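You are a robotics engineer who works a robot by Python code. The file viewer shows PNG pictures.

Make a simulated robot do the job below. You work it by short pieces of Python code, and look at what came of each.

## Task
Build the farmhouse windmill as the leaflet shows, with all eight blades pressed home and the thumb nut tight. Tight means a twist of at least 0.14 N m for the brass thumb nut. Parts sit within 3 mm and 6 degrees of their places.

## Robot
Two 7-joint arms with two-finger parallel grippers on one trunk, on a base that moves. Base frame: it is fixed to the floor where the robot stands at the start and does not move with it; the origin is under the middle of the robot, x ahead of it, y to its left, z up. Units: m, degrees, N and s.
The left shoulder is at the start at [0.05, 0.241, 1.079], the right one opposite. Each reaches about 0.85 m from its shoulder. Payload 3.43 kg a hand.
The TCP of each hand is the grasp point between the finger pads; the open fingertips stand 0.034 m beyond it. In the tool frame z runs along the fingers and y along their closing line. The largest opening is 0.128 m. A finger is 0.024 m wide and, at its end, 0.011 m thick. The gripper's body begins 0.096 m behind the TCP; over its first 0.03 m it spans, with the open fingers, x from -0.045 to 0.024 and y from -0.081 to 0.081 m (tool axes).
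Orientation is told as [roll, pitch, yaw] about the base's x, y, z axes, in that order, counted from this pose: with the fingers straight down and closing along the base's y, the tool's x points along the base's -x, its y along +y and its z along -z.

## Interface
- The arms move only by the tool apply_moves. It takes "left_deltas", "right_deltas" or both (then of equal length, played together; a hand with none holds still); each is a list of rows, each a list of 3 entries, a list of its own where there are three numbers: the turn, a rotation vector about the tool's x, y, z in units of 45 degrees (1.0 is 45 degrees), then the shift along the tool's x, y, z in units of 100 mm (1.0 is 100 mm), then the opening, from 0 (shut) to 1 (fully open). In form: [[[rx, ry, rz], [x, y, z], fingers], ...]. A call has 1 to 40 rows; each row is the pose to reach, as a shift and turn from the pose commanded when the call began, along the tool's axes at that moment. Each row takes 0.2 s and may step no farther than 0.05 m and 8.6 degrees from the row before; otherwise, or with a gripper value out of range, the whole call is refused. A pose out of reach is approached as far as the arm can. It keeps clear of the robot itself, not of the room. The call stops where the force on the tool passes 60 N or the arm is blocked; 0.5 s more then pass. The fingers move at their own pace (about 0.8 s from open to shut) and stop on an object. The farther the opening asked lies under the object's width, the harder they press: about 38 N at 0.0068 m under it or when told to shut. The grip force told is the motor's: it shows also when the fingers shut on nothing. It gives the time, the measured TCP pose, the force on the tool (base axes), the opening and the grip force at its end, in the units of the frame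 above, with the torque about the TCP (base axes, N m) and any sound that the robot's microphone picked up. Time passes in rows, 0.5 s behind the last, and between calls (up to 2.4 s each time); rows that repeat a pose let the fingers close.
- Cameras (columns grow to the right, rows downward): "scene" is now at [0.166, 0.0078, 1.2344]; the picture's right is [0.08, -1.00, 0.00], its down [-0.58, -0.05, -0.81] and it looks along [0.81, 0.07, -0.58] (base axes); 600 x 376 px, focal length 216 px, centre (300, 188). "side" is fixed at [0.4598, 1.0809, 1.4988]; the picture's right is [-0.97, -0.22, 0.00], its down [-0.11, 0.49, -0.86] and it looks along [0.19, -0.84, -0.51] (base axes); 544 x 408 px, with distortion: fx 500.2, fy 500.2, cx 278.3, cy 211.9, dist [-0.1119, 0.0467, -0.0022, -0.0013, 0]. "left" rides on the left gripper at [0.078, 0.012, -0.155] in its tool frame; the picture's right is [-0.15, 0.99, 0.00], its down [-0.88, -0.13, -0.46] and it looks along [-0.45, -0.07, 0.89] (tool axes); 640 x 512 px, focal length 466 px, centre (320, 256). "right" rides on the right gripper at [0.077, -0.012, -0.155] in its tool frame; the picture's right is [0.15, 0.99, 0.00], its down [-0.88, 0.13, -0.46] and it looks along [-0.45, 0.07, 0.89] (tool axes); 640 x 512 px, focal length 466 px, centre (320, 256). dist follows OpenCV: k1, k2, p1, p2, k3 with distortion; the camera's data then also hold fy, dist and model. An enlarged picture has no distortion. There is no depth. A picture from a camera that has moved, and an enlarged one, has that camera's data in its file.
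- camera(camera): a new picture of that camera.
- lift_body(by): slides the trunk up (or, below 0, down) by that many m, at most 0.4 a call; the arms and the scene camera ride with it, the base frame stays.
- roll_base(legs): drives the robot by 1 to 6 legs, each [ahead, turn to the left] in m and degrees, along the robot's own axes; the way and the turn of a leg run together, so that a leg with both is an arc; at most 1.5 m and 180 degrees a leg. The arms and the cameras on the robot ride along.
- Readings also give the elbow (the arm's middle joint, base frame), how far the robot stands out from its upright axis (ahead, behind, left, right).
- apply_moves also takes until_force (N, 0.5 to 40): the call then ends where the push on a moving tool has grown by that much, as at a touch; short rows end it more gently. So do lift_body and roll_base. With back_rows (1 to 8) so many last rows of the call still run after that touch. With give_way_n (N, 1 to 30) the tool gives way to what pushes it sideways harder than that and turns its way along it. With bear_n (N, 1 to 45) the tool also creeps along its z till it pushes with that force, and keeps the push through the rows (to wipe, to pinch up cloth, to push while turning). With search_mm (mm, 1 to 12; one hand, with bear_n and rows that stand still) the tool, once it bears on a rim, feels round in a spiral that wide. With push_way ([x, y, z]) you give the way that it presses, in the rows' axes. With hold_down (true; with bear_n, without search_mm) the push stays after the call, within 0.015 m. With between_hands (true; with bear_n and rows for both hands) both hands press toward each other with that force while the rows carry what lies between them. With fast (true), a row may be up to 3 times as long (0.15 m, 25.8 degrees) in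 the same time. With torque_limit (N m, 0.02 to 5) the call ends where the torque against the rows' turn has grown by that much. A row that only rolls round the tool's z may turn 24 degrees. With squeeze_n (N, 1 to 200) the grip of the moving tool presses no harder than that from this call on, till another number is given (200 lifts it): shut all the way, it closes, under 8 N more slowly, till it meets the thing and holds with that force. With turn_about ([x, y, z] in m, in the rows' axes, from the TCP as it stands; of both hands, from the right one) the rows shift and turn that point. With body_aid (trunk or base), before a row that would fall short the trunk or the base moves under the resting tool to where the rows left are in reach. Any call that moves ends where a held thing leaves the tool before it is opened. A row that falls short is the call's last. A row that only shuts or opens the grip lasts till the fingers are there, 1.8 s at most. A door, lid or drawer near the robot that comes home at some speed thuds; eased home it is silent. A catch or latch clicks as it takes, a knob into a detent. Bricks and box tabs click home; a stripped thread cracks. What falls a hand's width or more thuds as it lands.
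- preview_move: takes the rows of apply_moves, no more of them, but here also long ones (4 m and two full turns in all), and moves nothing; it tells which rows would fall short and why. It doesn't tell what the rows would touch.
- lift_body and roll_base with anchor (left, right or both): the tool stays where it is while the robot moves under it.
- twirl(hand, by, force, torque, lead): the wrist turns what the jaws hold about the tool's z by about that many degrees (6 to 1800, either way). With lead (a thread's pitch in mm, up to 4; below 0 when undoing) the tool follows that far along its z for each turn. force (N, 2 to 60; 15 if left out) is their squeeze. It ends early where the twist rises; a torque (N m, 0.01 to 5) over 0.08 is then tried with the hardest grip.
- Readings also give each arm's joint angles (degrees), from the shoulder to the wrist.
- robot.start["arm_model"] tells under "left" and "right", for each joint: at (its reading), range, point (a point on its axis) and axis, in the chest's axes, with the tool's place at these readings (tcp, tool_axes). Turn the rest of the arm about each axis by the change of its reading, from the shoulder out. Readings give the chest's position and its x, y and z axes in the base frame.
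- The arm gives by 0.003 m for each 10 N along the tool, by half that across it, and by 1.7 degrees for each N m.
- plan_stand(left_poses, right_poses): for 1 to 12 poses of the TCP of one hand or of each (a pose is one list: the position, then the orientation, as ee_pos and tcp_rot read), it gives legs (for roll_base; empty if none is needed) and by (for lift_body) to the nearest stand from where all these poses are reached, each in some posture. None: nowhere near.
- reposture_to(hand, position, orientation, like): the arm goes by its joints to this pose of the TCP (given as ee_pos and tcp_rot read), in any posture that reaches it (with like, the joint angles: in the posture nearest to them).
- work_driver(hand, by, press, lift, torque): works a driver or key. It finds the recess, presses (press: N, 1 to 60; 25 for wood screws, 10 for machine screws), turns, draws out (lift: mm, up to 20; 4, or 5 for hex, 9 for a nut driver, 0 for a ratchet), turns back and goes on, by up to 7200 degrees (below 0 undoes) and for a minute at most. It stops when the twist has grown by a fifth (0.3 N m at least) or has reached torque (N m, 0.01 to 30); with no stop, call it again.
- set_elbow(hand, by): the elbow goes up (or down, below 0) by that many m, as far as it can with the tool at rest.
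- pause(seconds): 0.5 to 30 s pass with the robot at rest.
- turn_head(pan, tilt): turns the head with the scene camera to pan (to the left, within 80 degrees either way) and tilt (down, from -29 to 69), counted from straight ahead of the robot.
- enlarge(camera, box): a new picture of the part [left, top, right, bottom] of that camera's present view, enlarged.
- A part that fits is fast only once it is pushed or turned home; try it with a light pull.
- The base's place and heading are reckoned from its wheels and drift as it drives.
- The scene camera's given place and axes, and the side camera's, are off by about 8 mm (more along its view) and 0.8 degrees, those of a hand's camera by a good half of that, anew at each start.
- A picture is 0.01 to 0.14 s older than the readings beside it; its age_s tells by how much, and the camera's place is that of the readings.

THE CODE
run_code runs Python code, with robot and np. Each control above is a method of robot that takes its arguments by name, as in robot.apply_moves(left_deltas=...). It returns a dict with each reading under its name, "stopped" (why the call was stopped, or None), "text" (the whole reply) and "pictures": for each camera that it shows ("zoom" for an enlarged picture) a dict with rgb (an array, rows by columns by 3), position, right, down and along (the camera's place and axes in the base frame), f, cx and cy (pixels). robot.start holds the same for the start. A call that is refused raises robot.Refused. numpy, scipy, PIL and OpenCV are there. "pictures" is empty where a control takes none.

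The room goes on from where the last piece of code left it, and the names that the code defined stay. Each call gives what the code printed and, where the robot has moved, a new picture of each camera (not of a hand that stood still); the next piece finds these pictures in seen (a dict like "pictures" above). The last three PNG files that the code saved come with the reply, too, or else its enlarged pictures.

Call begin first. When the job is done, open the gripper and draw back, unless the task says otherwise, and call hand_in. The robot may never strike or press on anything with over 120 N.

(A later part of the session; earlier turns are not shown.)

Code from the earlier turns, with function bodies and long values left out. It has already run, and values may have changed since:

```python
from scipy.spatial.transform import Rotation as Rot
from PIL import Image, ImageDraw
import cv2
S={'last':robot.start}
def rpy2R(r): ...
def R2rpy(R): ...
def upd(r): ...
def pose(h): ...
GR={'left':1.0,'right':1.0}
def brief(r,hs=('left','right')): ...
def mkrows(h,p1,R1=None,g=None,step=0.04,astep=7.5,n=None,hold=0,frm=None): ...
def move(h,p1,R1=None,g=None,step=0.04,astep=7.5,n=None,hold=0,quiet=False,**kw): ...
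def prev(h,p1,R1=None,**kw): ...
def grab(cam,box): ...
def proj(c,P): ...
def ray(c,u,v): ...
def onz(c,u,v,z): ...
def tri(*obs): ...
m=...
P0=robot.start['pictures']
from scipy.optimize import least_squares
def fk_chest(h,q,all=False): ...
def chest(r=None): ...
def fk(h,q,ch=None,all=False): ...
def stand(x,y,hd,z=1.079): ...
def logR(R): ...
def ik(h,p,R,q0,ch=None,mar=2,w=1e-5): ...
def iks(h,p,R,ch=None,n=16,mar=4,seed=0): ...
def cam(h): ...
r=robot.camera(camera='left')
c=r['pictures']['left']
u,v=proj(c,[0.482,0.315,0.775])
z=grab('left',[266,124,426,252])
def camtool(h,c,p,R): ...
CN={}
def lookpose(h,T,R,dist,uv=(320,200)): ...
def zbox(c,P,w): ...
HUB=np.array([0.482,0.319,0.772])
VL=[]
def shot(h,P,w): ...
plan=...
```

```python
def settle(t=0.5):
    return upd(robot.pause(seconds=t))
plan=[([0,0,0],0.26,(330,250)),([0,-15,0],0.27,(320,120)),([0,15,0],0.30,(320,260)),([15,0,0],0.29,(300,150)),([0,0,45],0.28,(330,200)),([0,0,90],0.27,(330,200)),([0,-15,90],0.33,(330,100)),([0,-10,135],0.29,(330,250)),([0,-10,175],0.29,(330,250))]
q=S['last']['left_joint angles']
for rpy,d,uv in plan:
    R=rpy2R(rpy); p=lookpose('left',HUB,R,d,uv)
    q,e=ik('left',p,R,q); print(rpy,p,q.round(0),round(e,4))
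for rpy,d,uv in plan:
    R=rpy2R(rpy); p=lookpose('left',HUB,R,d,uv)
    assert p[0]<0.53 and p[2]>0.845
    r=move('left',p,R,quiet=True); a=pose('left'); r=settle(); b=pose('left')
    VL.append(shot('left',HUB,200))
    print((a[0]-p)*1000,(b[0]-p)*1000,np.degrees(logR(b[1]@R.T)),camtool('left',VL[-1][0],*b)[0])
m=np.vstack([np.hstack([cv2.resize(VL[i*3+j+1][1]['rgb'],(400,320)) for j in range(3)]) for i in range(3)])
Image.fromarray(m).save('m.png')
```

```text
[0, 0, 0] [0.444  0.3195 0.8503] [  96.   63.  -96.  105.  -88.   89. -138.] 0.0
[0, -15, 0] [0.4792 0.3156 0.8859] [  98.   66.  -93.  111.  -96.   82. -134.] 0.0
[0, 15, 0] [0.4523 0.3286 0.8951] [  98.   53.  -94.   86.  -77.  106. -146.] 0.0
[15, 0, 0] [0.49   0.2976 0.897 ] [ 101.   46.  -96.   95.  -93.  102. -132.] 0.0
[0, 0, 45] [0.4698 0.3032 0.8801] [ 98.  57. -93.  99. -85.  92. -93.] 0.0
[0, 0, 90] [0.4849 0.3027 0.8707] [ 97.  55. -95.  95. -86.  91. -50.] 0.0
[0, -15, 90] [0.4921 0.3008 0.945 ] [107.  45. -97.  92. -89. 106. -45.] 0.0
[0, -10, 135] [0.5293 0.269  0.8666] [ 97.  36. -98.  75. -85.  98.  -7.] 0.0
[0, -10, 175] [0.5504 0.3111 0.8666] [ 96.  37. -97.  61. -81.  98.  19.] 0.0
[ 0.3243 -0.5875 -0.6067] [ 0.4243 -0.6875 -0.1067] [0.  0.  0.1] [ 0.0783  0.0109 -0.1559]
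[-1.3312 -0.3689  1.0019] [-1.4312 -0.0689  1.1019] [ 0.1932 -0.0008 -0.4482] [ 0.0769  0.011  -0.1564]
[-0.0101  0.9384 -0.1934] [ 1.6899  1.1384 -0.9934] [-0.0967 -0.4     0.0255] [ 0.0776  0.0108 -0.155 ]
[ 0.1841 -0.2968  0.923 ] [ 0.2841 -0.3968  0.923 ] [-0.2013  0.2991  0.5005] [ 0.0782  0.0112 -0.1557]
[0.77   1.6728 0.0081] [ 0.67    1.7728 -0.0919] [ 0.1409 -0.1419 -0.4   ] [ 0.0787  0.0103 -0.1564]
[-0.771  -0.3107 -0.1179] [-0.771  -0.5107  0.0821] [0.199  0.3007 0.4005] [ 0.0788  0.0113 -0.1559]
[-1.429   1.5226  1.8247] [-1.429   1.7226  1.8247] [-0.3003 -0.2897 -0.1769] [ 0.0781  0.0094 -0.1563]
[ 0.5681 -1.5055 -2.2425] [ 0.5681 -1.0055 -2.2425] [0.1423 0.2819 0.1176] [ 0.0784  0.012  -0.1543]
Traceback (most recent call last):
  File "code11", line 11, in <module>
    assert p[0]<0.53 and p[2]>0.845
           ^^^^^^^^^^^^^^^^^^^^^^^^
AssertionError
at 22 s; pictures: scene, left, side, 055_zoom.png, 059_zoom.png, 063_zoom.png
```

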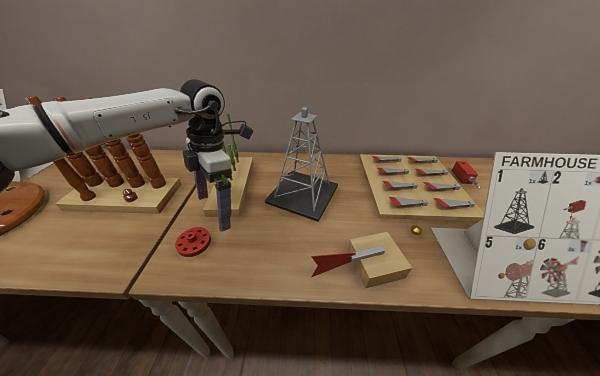

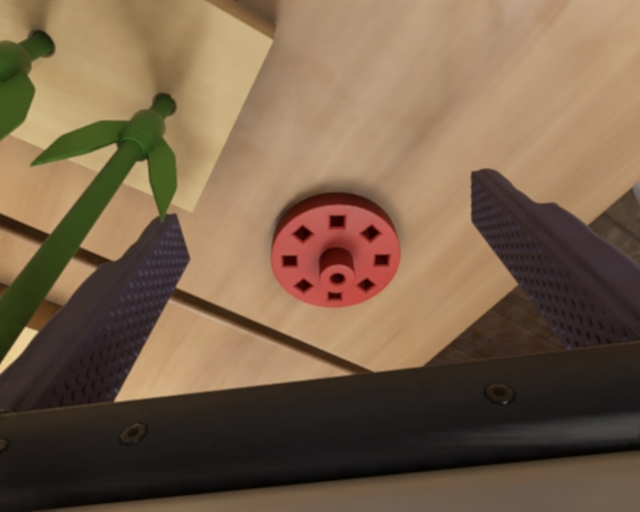

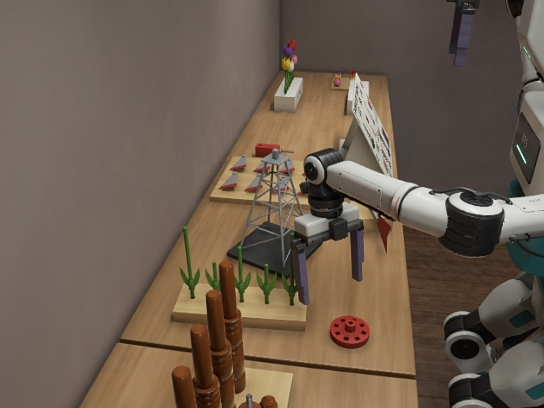

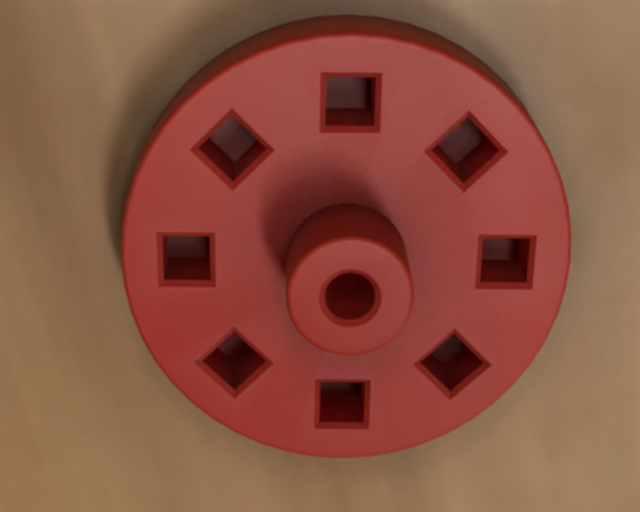

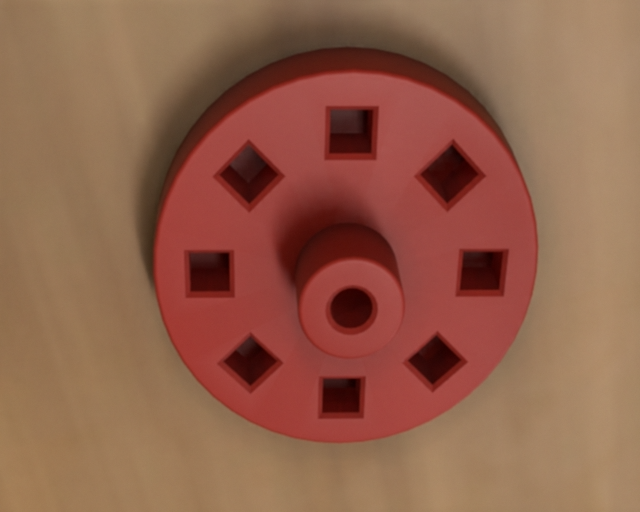

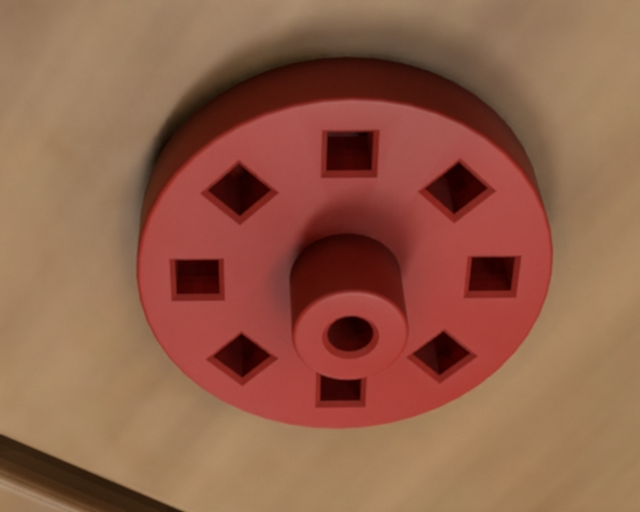

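```python
r=move('left',[0.45,0.27,0.93],rpy2R([0,0,90]),quiet=True)
from scipy.ndimage import map_coordinates, gaussian_filter
def Rc(c): return np.array([c['right'],c['down'],c['along']]).T
def corr(c,d):
    o=dict(c); R=Rc(c); o['position']=np.array(c['position'])+R@d[:3]; R2=R@Rot.from_rotvec(d[3:6]).as_matrix()
    o['right'],o['down'],o['along']=R2.T; return o
def gray(c):
    if 'g' not in c: c['g']=gaussian_filter(np.log(c['rgb'].astype(float)@[0.4,0.4,0.2]+12),0.8)
    return c['g']
def edge_find(c,P,T,k,pol=0,outer=False,img=None,thr=0.35):
    # P points, T tangents (3D). normal n = right-hand of the tangent in image; returns uv,n,strength
    uv=np.atleast_2d(proj(c,P)); t=np.atleast_2d(proj(c,P+T*1e-4))-uv; t/=np.linalg.norm(t,axis=1)[:,None]; n=np.stack([-t[:,1],t[:,0]],1)
    s=np.arange(-k,k+0.01,0.25); g=gray(c) if img is None else img; prof=0
    for a in (-2,-1,0,1,2):
        q=uv[:,None]+n[:,None]*s[None,:,None]+a*t[:,None]-0.5
        prof=prof+map_coordinates(g,[q[...,1],q[...,0]],order=1,mode='nearest')/5
    d=np.gradient(prof,0.25,axis=1); d=np.abs(d) if pol==0 else d*pol
    d=gaussian_filter(d,(0,2))
    if outer:
        pk=(d[:,1:-1]>=d[:,:-2])&(d[:,1:-1]>=d[:,2:])&(d[:,1:-1]>np.maximum(0.02,thr*d.max(1)[:,None]))
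        i=d.shape[1]-2-np.argmax(pk[:,::-1],1); ok=pk.any(1)
    else:
        i=np.argmax(d*np.exp(-0.5*(s/(k*0.9))**2),1); ok=(i>0)&(i<len(s)-1)
    st=d[np.arange(len(P)),i]*ok
    H,W=g.shape; st=st*((uv[:,0]>3)&(uv[:,0]<W-3)&(uv[:,1]>3)&(uv[:,1]<H-3))
    return uv+n*s[i][:,None],n,st
def socket_pts(rs,a,ns=5):
    P=[];T=[]
    for i in range(8):
        Rz=Rot.from_euler('z',45*i,degrees=True).as_matrix()
        for j in range(4):
            Rj=Rot.from_euler('z',90*j,degrees=True).as_matrix()
            for s in np.linspace(-0.6,0.6,ns):
                P.append(Rz@(np.array([rs,0,0])+Rj@np.array([a,s*a,0]))); T.append(Rz@Rj@np.array([0,1.,0]))
    return np.array(P),np.array(T)
# blobs for first guess
def blobs(z):
    im=z['rgb'].astype(float); red=(im[...,0]>1.9*im[...,1]); 
    red=cv2.morphologyEx(red.astype(np.uint8),cv2.MORPH_CLOSE,np.ones((5,5)))
    cs,_=cv2.findContours(red,cv2.RETR_EXTERNAL,cv2.CHAIN_APPROX_NONE); m=np.zeros_like(red); cv2.drawContours(m,[cv2.convexHull(max(cs,key=cv2.contourArea))],0,1,-1)
    m=cv2.erode(m,np.ones((15,15)))
    Rch=cv2.GaussianBlur(im[...,0],(0,0),1); cl=cv2.morphologyEx(Rch,cv2.MORPH_CLOSE,cv2.getStructuringElement(cv2.MORPH_ELLIPSE,(85,85)))
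    b=((Rch<0.8*cl)&(m>0)).astype(np.uint8); b=cv2.morphologyEx(b,cv2.MORPH_OPEN,np.ones((9,9)))
    n,l,st,ce=cv2.connectedComponentsWithStats(b); return ce[1:][(st[1:,4]>700)&(st[1:,4]<6000)]+0.5
for c,z in VL:
    B=np.array([onz(z,*b,0.772) for b in blobs(z)]); print(len(B),B.mean(0)); 
print(B)
```

```text
11 [0.477 0.321 0.772]
11 [0.4762 0.3217 0.772 ]
9 [0.4668 0.3217 0.772 ]
10 [0.4789 0.322  0.772 ]
9 [0.48   0.3221 0.772 ]
9 [0.4784 0.3226 0.772 ]
10 [0.4767 0.3169 0.772 ]
10 [0.4768 0.3201 0.772 ]
9 [0.4739 0.3211 0.772 ]
[[0.4922 0.2964 0.772 ]
 [0.4707 0.291  0.772 ]
 [0.5037 0.3154 0.772 ]
 [0.4517 0.3026 0.772 ]
 [0.4984 0.3369 0.772 ]
 [0.4649 0.3309 0.772 ]
 [0.4464 0.3242 0.772 ]
 [0.4794 0.3485 0.772 ]
 [0.4573 0.3441 0.772 ]]
at 24 s; pictures: scene, left, side
```

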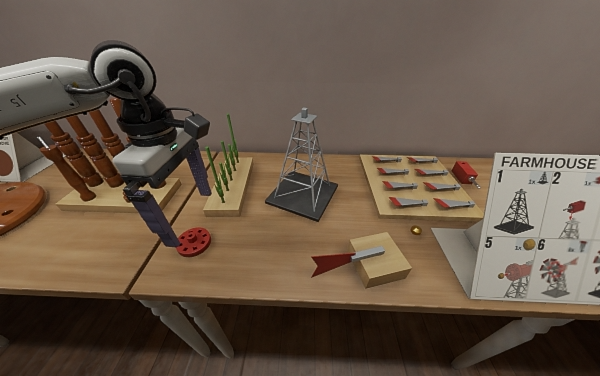

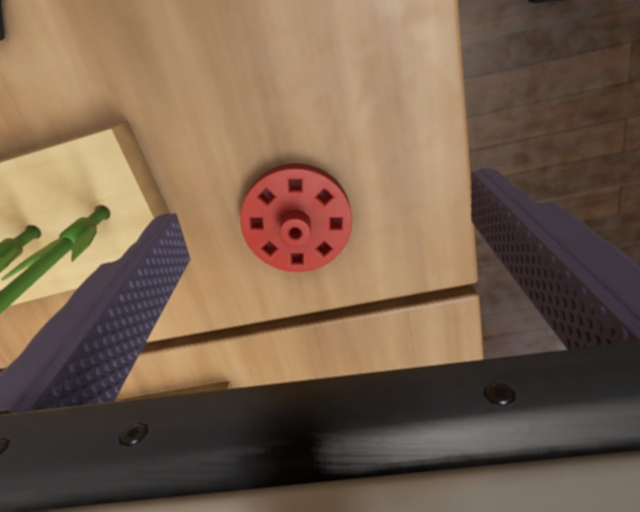

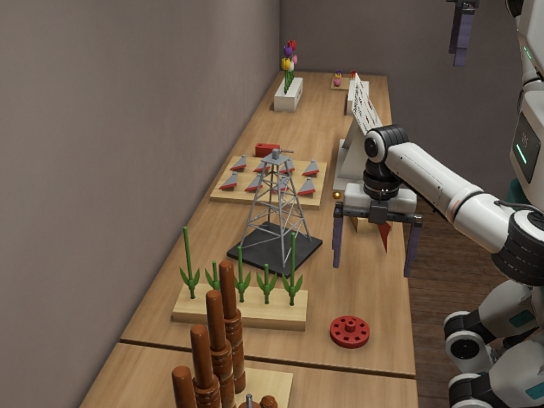

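```python
def Rz(a): return Rot.from_euler('z',a,degrees=True).as_matrix()
def Rx(a): return Rot.from_euler('x',a,degrees=True).as_matrix()
def Ry(a): return Rot.from_euler('y',a,degrees=True).as_matrix()
def expR(v): return Rot.from_rotvec(v).as_matrix()
def ring_guess(z,zf,c0,yaw0=None):
    B=np.array([onz(z,*b,zf) for b in blobs(z)])[:,:2]; best=None
    for dx in np.arange(-0.014,0.0141,0.001):
        for dy in np.arange(-0.014,0.0141,0.001):
            cc=c0[:2]+[dx,dy]; rr=np.linalg.norm(B-cc,axis=1); sc=np.exp(-((rr-0.029)/0.0015)**2).sum()
            if best is None or sc>best[0]: best=(sc,cc)
    cc=best[1]; rr=np.linalg.norm(B-cc,axis=1); G=B[np.abs(rr-0.029)<0.0025]
    an=np.arctan2(*(G-cc).T[::-1]); yaw=np.degrees(np.angle(np.exp(8j*an).sum())/8)
    return np.r_[cc,zf],yaw,np.linalg.norm(G-cc,axis=1).mean()
def fit_sockets(z,p,R,rs=0.029,a=0.0052,ks=(12,8,5,4),free_a=True):
    meas=None
    for k in ks:
        P,T=socket_pts(rs,a); Pw=P@R.T+p; Tw=T@R.T
        # sign so that n points outward of the socket
        uv,n,st=edge_find(z,Pw,Tw,k,pol=1,outer=True)
        def f(x):
            P2,_=socket_pts(rs,a+x[6]*free_a); return (((proj(z,P2@(expR(x[3:6])@R).T+p+x[:3])-uv)*n).sum(1))*(st>0)
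        s=least_squares(f,np.zeros(7),loss='cauchy',f_scale=0.7,x_scale=[1e-3]*3+[1e-2]*3+[1e-3])
        p=p+s.x[:3]; R=expR(s.x[3:6])@R; a=a+s.x[6]*free_a
    ok=(np.abs(s.fun)<1.5)&(st>0)
    return p,R,a,(uv,n,ok),s.fun
def overlay(z,Pw,col=(0,255,0),im=None,rad=1):
    if im is None: im=z['rgb'].copy()
    for u,v in np.atleast_2d(proj(z,Pw)): cv2.circle(im,(int(round((u-0.5)*16)),int(round((v-0.5)*16))),int(rad*16),col,-1,cv2.LINE_AA,4)
    return im
ML=[];ims=[]
for c,z in VL:
    p,yaw,rr=ring_guess(z,0.772,np.array([0.476,0.321,0]))
    p,R,a,m,res=fit_sockets(z,p,Rz(yaw)); ML.append(m)
    print(p,Rot.from_matrix(R).as_euler('xyz',degrees=True),round(a,5),m[2].sum(),res[m[2]].std().round(2),round(rr,4))
    ims.append(overlay(z,socket_pts(0.029,a)[0]@R.T+p))
Image.fromarray(np.vstack([np.hstack(ims[0:2]),np.hstack(ims[7:9])])).save('m.png')
```

```text
[0.4808 0.3211 0.7726] [ 0.0945 -0.2539 -8.7694] 0.00524 147 0.1 0.0292
[0.4778 0.3218 0.7755] [ 1.0465  1.2109 -8.7357] 0.00454 100 0.47 0.0293
[0.4804 0.3219 0.7727] [-0.1051 -0.2617 -8.6665] 0.00524 137 0.16 0.0293
[0.4793 0.3217 0.7707] [ 0.0091 -0.3886 -8.7052] 0.00523 149 0.1 0.0289
[0.4798 0.3217 0.7726] [-0.0961 -0.2116 -8.7862] 0.00523 157 0.09 0.0291
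[0.4782 0.322  0.7727] [ 0.1901 -0.281  -8.7877] 0.00523 150 0.12 0.0291
[0.4774 0.3204 0.7723] [ 0.2979 -0.1945 -8.7452] 0.00522 145 0.11 0.0291
[0.4772 0.3228 0.7738] [ 0.3224 -0.0566 -8.7573] 0.00519 125 0.23 0.0292
[0.4749 0.32   0.7722] [ 0.2174 -0.0112 -8.8644] 0.00505 132 0.53 0.0292
at 24 s; pictures: m.png
```

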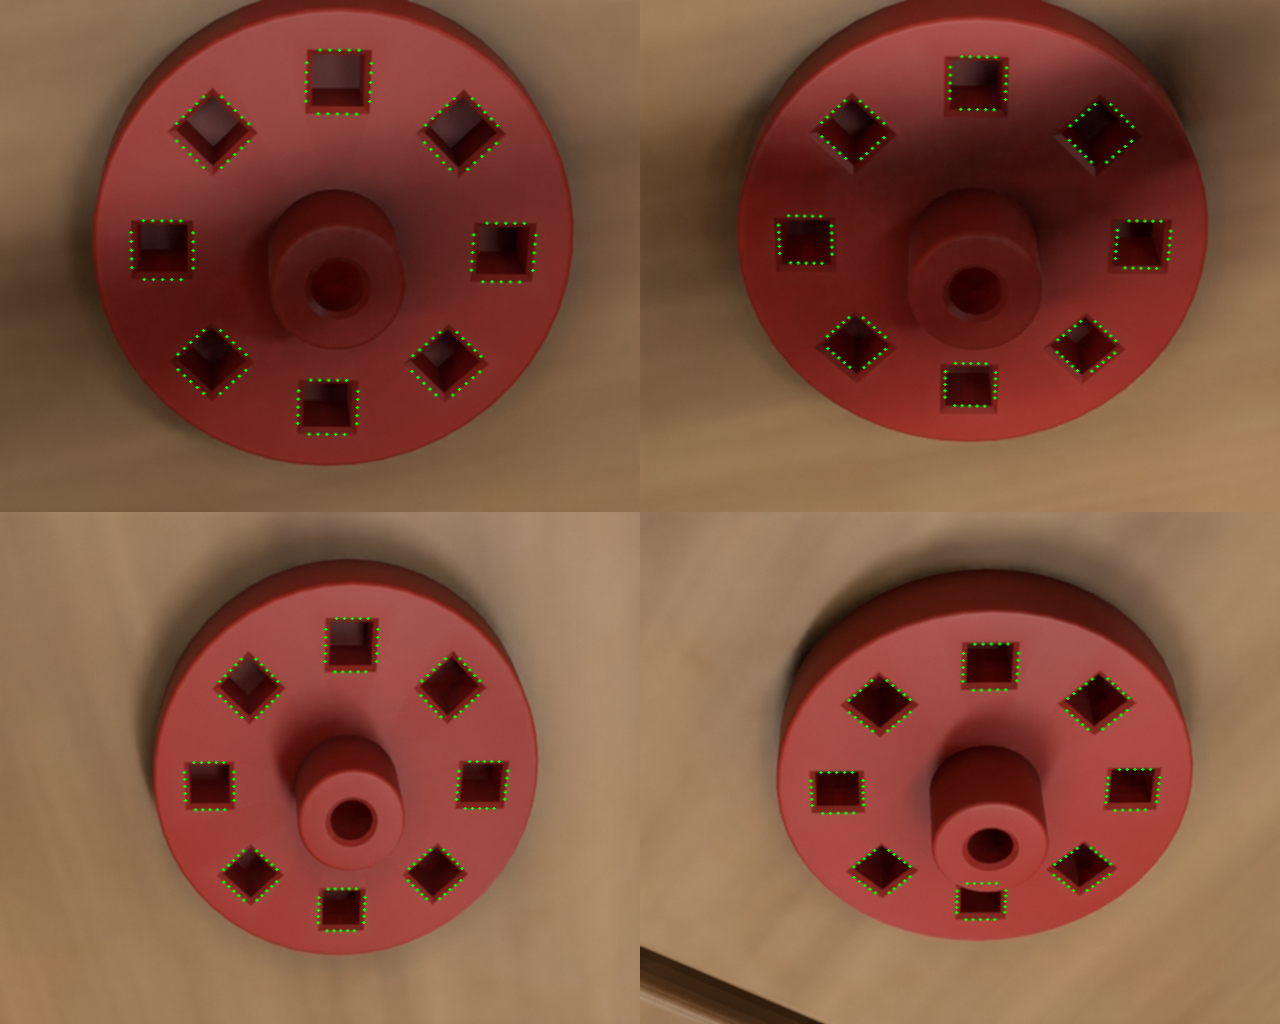

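```python
for i in (1,8):
    z=VL[i][1]; p,yaw,rr=ring_guess(z,0.772,np.array([0.476,0.321,0]))
    p,R,a,m,res=fit_sockets(z,p,Rz(yaw),a=0.00523,free_a=False,ks=(12,10,8,8,5,3,2)); ML[i]=m
    print(p,Rot.from_matrix(R).as_euler('xyz',degrees=True),round(a,5),m[2].sum(),res[m[2]].std().round(2))
def usetcp(z,h):
    o=dict(z); p,R=z['tcp']; t,Rm=CNOM[h]; o['position']=p+R@t; o['right'],o['down'],o['along']=(R@Rm).T; return o
CNOM={}
ts=[camtool('left',z,*z['tcp']) for c,z in VL[1:]]
print(np.mean([t[0] for t in ts],0),np.std([t[0] for t in ts],0)); Rm=Rot.from_matrix([t[1] for t in ts]).mean().as_matrix(); print(Rm,[np.degrees(logR(t[1]@Rm.T)).round(2) for t in ts])
CNOM['left']=(np.mean([t[0] for t in ts],0),Rm)
def joint(views,meas,hub0,st=0.0004,sr=0.05):
    n=len(views)
    def f(x):
        d=x[:6]; p=hub0[:3]+x[6:9]; R=Rz(hub0[3]+np.degrees(x[9])); P,_=socket_pts(0.029+x[10],0.00523*(1+x[10]/0.029)); Pw=P@R.T+p; out=[]
        for i,(z,(uv,nn,ok)) in enumerate(zip(views,meas)):
            e=x[11+6*i:17+6*i]; zc=corr(z,d+e)
            out.append((((proj(zc,Pw)-uv)*nn).sum(1))[ok]/0.6); out.append(e[:3]/st); out.append(e[3:]/np.radians(sr))
        out.append(d[:3]/0.005); out.append(d[3:]/np.radians(0.6))
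        return np.concatenate(out)
    s=least_squares(f,np.zeros(11+6*n),x_scale=1e-3,loss='soft_l1',f_scale=3)
    C=np.linalg.inv(s.jac.T@s.jac); sd=np.sqrt(np.diag(C))
    print('dt mm',s.x[:3]*1e3,'+-',sd[:3]*1e3,'dr deg',np.degrees(s.x[3:6]),'+-',np.degrees(sd[3:6]))
    print('hub',hub0[:3]+s.x[6:9],sd[6:9],hub0[3]+np.degrees(s.x[9]),'rs',0.029+s.x[10],sd[10],'cost',s.cost)
    e=s.x[11:].reshape(-1,6); print(np.c_[e[:,:3]*1e3,np.degrees(e[:,3:])].round(2))
    return s.x
idx=[0,2,3,4,5,6,7,8]
x=joint([VL[i][1] for i in idx],[ML[i] for i in idx],np.array([0.478,0.321,0.772,-8.7]))
x2=joint([usetcp(VL[i][1],'left') for i in idx[1:]],[ML[i] for i in idx[1:]],np.array([0.478,0.321,0.772,-8.7]))
```

```text
[0.4794 0.3214 0.7736] [-0.0667 -0.2498 -8.7074] 0.00523 121 0.15
[0.4749 0.3202 0.7717] [ 0.0973  0.1691 -8.7701] 0.00523 109 0.35
[ 0.0781  0.0109 -0.1557] [0.0006 0.0007 0.0007]
[[-0.1461 -0.8805 -0.4509]
 [ 0.9893 -0.1301 -0.0665]
 [-0.0001 -0.4558  0.8901]] [array([0.01, 0.02, 0.01]), array([-0.15,  0.03, -0.11]), array([ 0.05, -0.01, -0.08]), array([ 0.05, -0.02,  0.09]), array([0.03, 0.03, 0.  ]), array([ 0.06, -0.02,  0.13]), array([-0.07,  0.  , -0.13]), array([ 0.01, -0.03,  0.08])]
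dt mm [-1.8124  0.9157 -3.5697] +- [0.5315 0.5901 1.2935] dr deg [ 0.2226 -0.0198  0.1029] +- [0.0481 0.1163 0.1797]
hub [0.4782 0.3197 0.7746] [0.0003 0.0002 0.0012] -8.834170220980388 rs 0.029090328307541352 0.0001475562151751992 cost 66.6848182884585
[[ 0.05 -0.57 -0.02  0.04  0.   -0.05]
 [-0.47  0.2   0.35 -0.01 -0.06  0.06]
 [-0.24  0.18 -1.06 -0.01 -0.02  0.01]
 [ 0.15  0.15  0.06 -0.02  0.02  0.01]
 [-0.04 -0.02  0.55  0.01  0.01 -0.03]
 [ 0.71  0.66  0.52 -0.03  0.06  0.03]
 [ 0.19 -0.58  0.2   0.05  0.01  0.01]
 [-0.29 -0.04 -1.01 -0.03 -0.02 -0.04]]
dt mm [-1.3556  0.4394 -2.2958] +- [0.5637 0.5831 1.3258] dr deg [ 0.2269 -0.0279  0.1619] +- [0.0514 0.1237 0.1853]
hub [0.4777 0.3204 0.7734] [0.0003 0.0003 0.0012] -8.892778870566566 rs 0.02906475058761089 0.00015662808223603693 cost 61.27581851886304
[[ 0.25  0.48 -0.23 -0.02  0.04  0.01]
 [-0.12  0.16 -0.22 -0.01 -0.   -0.06]
 [ 0.04 -0.29 -0.01  0.   -0.02  0.08]
 [-0.41 -0.27 -0.13  0.03 -0.02 -0.04]
 [ 0.73  0.66  0.31 -0.04  0.02  0.13]
 [-0.56 -0.3   0.07  0.03  0.01 -0.09]
 [ 0.09 -0.36  0.2  -0.   -0.03  0.01]]
at 24 s; pictures: none, as the robot has not moved
```

```python
CAL={'left':(x[:6]+x2[:6])/2,'right':np.zeros(6)}
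HUB=np.array([0.478,0.320,0.774])
def ortho(M):
    U,_,Vt=np.linalg.svd(M); return U@Vt
CNOM['left']=(np.array([0.078,0.0115,-0.155]),CNOM['left'][1])
CNOM['right']=(np.array([0.077,-0.012,-0.155]),ortho(np.diag([1,-1,1])@CNOM['left'][1]@np.diag([-1,1,1])))
print(CNOM['right'],CN['right'])
CMD={h:pose(h) for h in ('left','right')}
def blend(a,b,k): return a[0]+k*(b[0]-a[0]), expR(k*logR(b[1]@a[1].T))@a[1]
def resync(hs=('left','right')):
    for h in hs: CMD[h]=pose(h)
def move(h,p1=None,R1=None,g=None,step=0.04,astep=7.5,n=None,hold=0,quiet=False,k=0.3,**kw):
    if p1 is None: p1=CMD[h][0]
    if R1 is None: R1=CMD[h][1]
    p1=np.array(p1,float); rows=mkrows(h,p1,R1,g,step,astep,n,hold,frm=CMD[h])
    r=upd(robot.apply_moves(**{h+'_deltas':rows},**kw))
    if g is not None: GR[h]=g
    m=pose(h); err=np.linalg.norm(m[0]-p1); ae=np.degrees(np.linalg.norm(logR(m[1]@R1.T)))
    special=any(a in kw for a in ('bear_n','give_way_n','search_mm','body_aid'))
    if r['stopped'] or special or err>0.006 or ae>3: CMD[h]=m
    else: CMD[h]=blend((p1,R1),m,k)
    if not quiet or r['stopped'] or err>0.006 or ae>3:
        brief(r,(h,)); print('  err mm',((m[0]-p1)*1e3).round(1),'deg %.1f'%ae,'elbow',r[h+'_elbow'])
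    extra=[l for l in r['text'].split('\n') if not l.startswith(('time','left_','right_','trunk travel','robot x','stands out','chest ','head pan'))]
    if extra: print('  |',' | '.join(extra))
    return r
def prev(h,p1,R1=None,**kw):
    r=robot.preview_move(**{h+'_deltas':mkrows(h,p1,R1,frm=CMD[h],**kw)}); print(r['text']); return r
r=move('left',[0.40,0.35,1.05],rpy2R([0,0,60]),quiet=True)
r=move('left',[0.27,0.52,1.05],rpy2R([0,0,60]))
# right-hand calibration poses
def toolR(zdir,xhint):
    z=np.array(zdir,float); z/=np.linalg.norm(z); x=np.array(xhint,float); x=x-z*(x@z); x/=np.linalg.norm(x); return np.array([x,np.cross(z,x),z]).T
def tiltR(az,tilt,yaw):
    ax=np.array([np.sin(np.radians(az)),-np.cos(np.radians(az)),0]); return expR(ax*np.radians(tilt))@rpy2R([0,0,yaw])
q=S['last']['right_joint angles']
planR=[]
for tl,yaw,d,uv in [(25,20,0.29,(330,200)),(30,-20,0.29,(330,150)),(30,-60,0.27,(330,180)),(30,-100,0.28,(320,130)),(30,-140,0.28,(320,130)),(30,-180,0.28,(320,150)),(30,-220,0.28,(320,180)),(30,-260,0.28,(320,200))]:
    R=tiltR(60,tl,yaw); p=lookpose('right',HUB,R,d,uv); q,e=ik('right',p,R,q); print(p,R[:,2],q.round(0),round(e,4)); planR.append((p,R))
```

```text
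(array([ 0.077, -0.012, -0.155]), array([[ 0.1461, -0.8805, -0.4509],
       [ 0.9893,  0.1301,  0.0665],
       [ 0.0001, -0.4558,  0.8901]])) (array([ 0.0767, -0.012 , -0.1554]), array([[ 0.1468, -0.8812, -0.4494],
       [ 0.9891,  0.1298,  0.0687],
       [-0.0023, -0.4547,  0.8906]]))
  | left joints allow a turn about the tool's z of: [90.0, -250.0]
t=26.5 stopped=None
 left p=[0.3304, 0.4443, 1.0472] rpy=[0.0, -0.1, 60.0] F=[-0.1, -0.7, 0.4] M=[-0.02, 0.04, -0.03] w=0.1279 g=0.0 q=[168.1, 78.7, -137.3, 105.6, -69.5, 115.4, -94.4]
  err mm [ 60.4 -75.7  -2.8] deg 0.1 elbow [0.079, 0.5417, 1.1514]
  | left hand out of reach, approached as far as the arm can: row 4 (row 4: joint 1, 6 at its end (1 is at the shoulder); short by 0.026 m and 0.0 degrees) | left joints allow a turn about the tool's z of: [70.0, -260.0]
[0.4377 0.263  0.8703] [ 0.2113  0.366  -0.9063] [ -64.  145.   65.  125.  -97.   21. -105.] 0.2463
[0.452  0.2588 0.8809] [ 0.25   0.433 -0.866] [ -64.  145.   65.  124. -100.   19.  -63.] 0.2362
[0.4454 0.2766 0.8602] [ 0.25   0.433 -0.866] [ -64.  145.   63.  125. -103.   18.  -21.] 0.2568
[0.449  0.2508 0.8679] [ 0.25   0.433 -0.866] [ -64.  145.   63.  124. -101.   19.   17.] 0.2327
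[0.4365 0.256  0.8669] [ 0.25   0.433 -0.866] [ -64.  145.   63.  125. -102.   19.   59.] 0.2354
[0.4406 0.2691 0.8717] [ 0.25   0.433 -0.866] [ -64.  145.   64.  125. -101.   19.   99.] 0.2459
[0.4569 0.2678 0.8702] [ 0.25   0.433 -0.866] [ -64.  145.   64.  124. -101.   18.  137.] 0.2481
[0.458  0.257  0.8607] [ 0.25   0.433 -0.866] [-64. 145.  62. 123. -95.  18. 170.] 0.2422
at 27 s; pictures: scene, left, side
```

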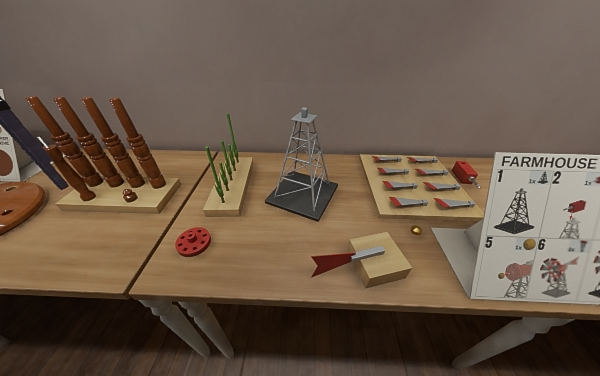

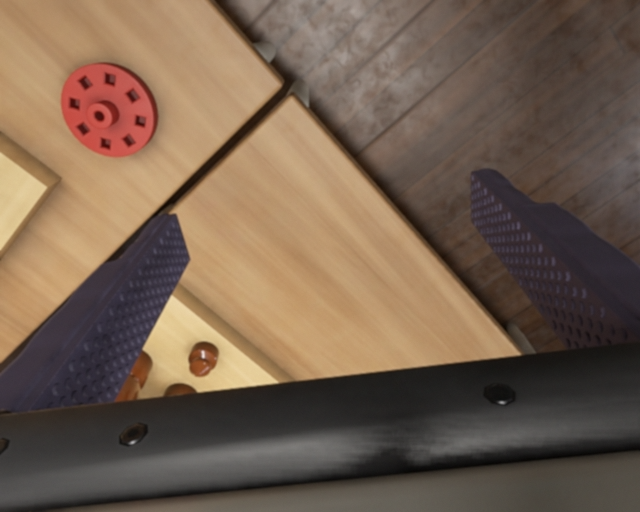

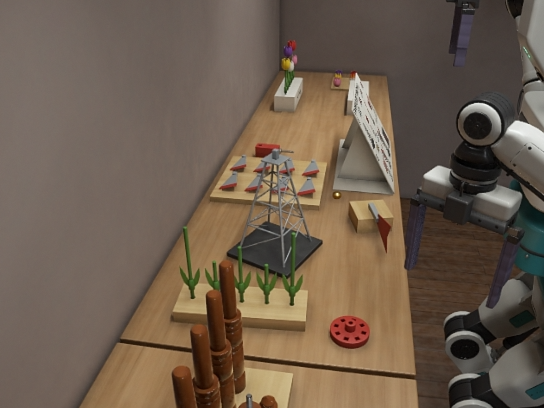

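```python
def elbow(h,q,ch=None): return fk(h,q,ch,True)[2][3]
for p,R in [([0.42,-0.127,1.04],rpy2R([0,0,0])),planR[0],planR[4]]:
    print(p)
    for q in sorted(iks('right',p,R,n=24),key=lambda q:elbow('right',q)[2]): print('  ',q.round(0),elbow('right',q).round(2))
```

```text
[0.42, -0.127, 1.04]
   [ 106.   31.  -75.   97.  -72.  111. -109.] [ 0.31 -0.38  1.16]
   [ 106.   31.  -75.   97.  -72.  111. -109.] [ 0.31 -0.38  1.16]
   [ 106.   31.  -75.   97.  108. -111.   71.] [ 0.31 -0.38  1.16]
   [ 106.   31.  -75.   97.  108. -111.   71.] [ 0.31 -0.38  1.16]
   [ 106.   31.  -75.   97.  108. -111.   71.] [ 0.31 -0.38  1.16]
   [ 106.   31.  -75.   97.  108. -111.   71.] [ 0.31 -0.38  1.16]
   [ 116.   32.  -87.   97.  -66.  103. -112.] [ 0.3  -0.39  1.2 ]
   [ 126.   32. -101.   97.  -59.   95. -116.] [ 0.27 -0.39  1.24]
[0.4377 0.263  0.8703]
[0.4365 0.256  0.8669]
   [  66.  -19.  -66.   73.   46.  -83. -140.] [ 0.32 -0.12  0.97]
   [  71.  -17.  -71.   73. -127.   79.   43.] [ 0.33 -0.13  0.99]
   [  84.  -14.  -85.   73.   68.  -68. -130.] [ 0.34 -0.14  1.05]
   [  91.  -14.  -93.   73.   77.  -61. -128.] [ 0.35 -0.14  1.08]
   [  92.  -14.  -94.   73. -102.   60.   52.] [ 0.35 -0.14  1.09]
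   [ 103.  -16. -105.   73.  -89.   50.   54.] [ 0.34 -0.14  1.14]
   [ 111.  -19. -114.   73.  -77.   41.   52.] [ 0.32 -0.12  1.17]
   [ 111.  -19. -114.   73.  -77.   41.   52.] [ 0.32 -0.12  1.17]
at 27 s; pictures: none, as the robot has not moved
```

```python
def extra(r):
    e=[l for l in r['text'].split('\n') if not l.startswith(('time','left_','right_','trunk travel','robot x','stands out','chest ','head pan'))]
    if e: print('  |',' | '.join(e))
def body(r):
    upd(r); resync(); print('base',r['robot x, y, heading'],'chest',r['chest position'],'travel',r['trunk travel left (down, up)'],'stopped',r['stopped']); extra(r); return r
def repost(h,p,R,like=None):
    kw={} if like is None else {'like':[float(a) for a in like]}
    r=upd(robot.reposture_to(hand=h,position=[float(a) for a in p],orientation=[float(a) for a in R2rpy(R)],**kw)); brief(r,(h,)); extra(r); CMD[h]=blend((np.array(p,float),R),pose(h),0.5); return r
r=body(robot.lift_body(by=0.14))
r=repost('right',[0.40,-0.20,1.17],rpy2R([0,0,0]),like=[110,40,-80,97,-72,108,-109])
```

```text
base [0.0021, -0.0013, 0.2] chest [0.0004, -0.0009, 1.2159] travel [-0.39, 0.011] stopped None
t=34.5 stopped=None
 right p=[0.4009, -0.2001, 1.1697] rpy=[0.0, 0.2, -0.3] F=[-0.6, -0.2, 0.5] M=[-0.02, 0.0, -0.05] w=0.1279 g=0.2 q=[123.4, 45.7, -96.8, 105.9, -62.6, 100.1, -118.5]
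at 34 s; pictures: scene, right, left, side
```

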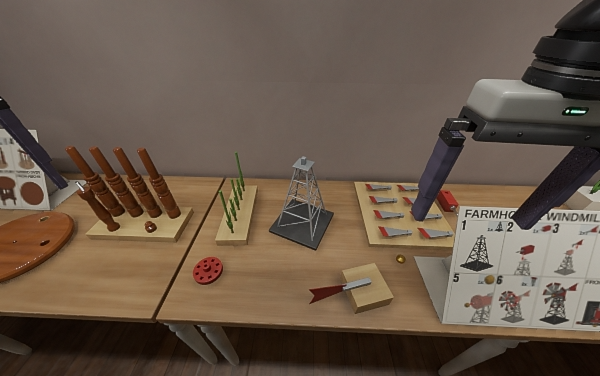

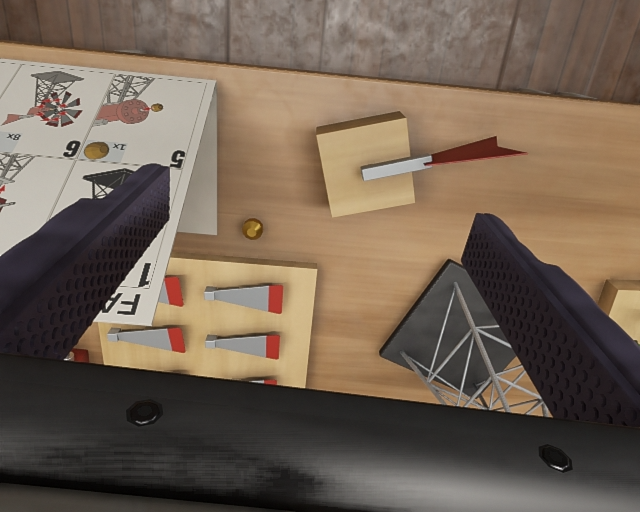

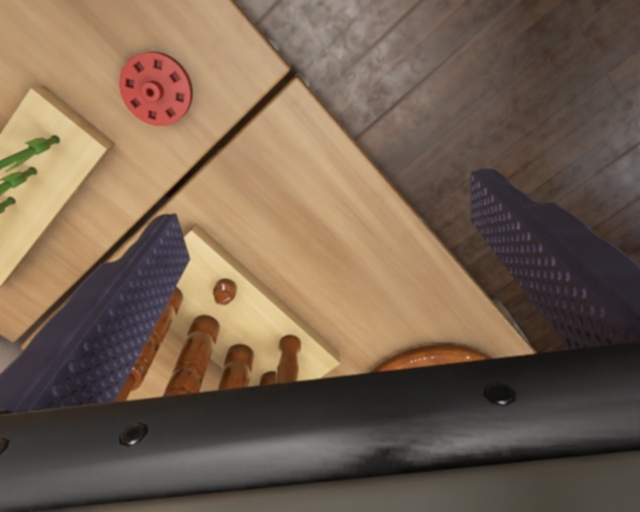

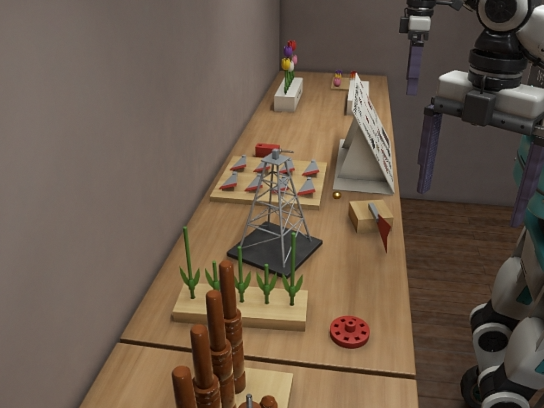

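```python
def snap(h):
    c=cam(h); c['h']=h; c['tcp']=pose(h); return c
OV=[]
for p,rpy in [([0.55,-0.22,1.17],[0,-20,0]),([0.62,-0.45,1.17],[0,-25,0]),([0.58,-0.02,1.17],[0,-15,0])]:
    move('right',p,rpy2R(rpy),quiet=True); settle(); OV.append(snap('right'))
    Image.fromarray(OV[-1]['rgb']).resize((1280,1024),Image.BICUBIC).save('ov%d.png'%len(OV))
```

```text
| right joints allow a turn about the tool's z of: [300.0, -40.0]
  | right joints allow a turn about the tool's z of: [340.0, 0.0]
  | right joints allow a turn about the tool's z of: [310.0, -40.0]
at 41 s; pictures: scene, right, side, ov1.png, ov2.png, ov3.png
```

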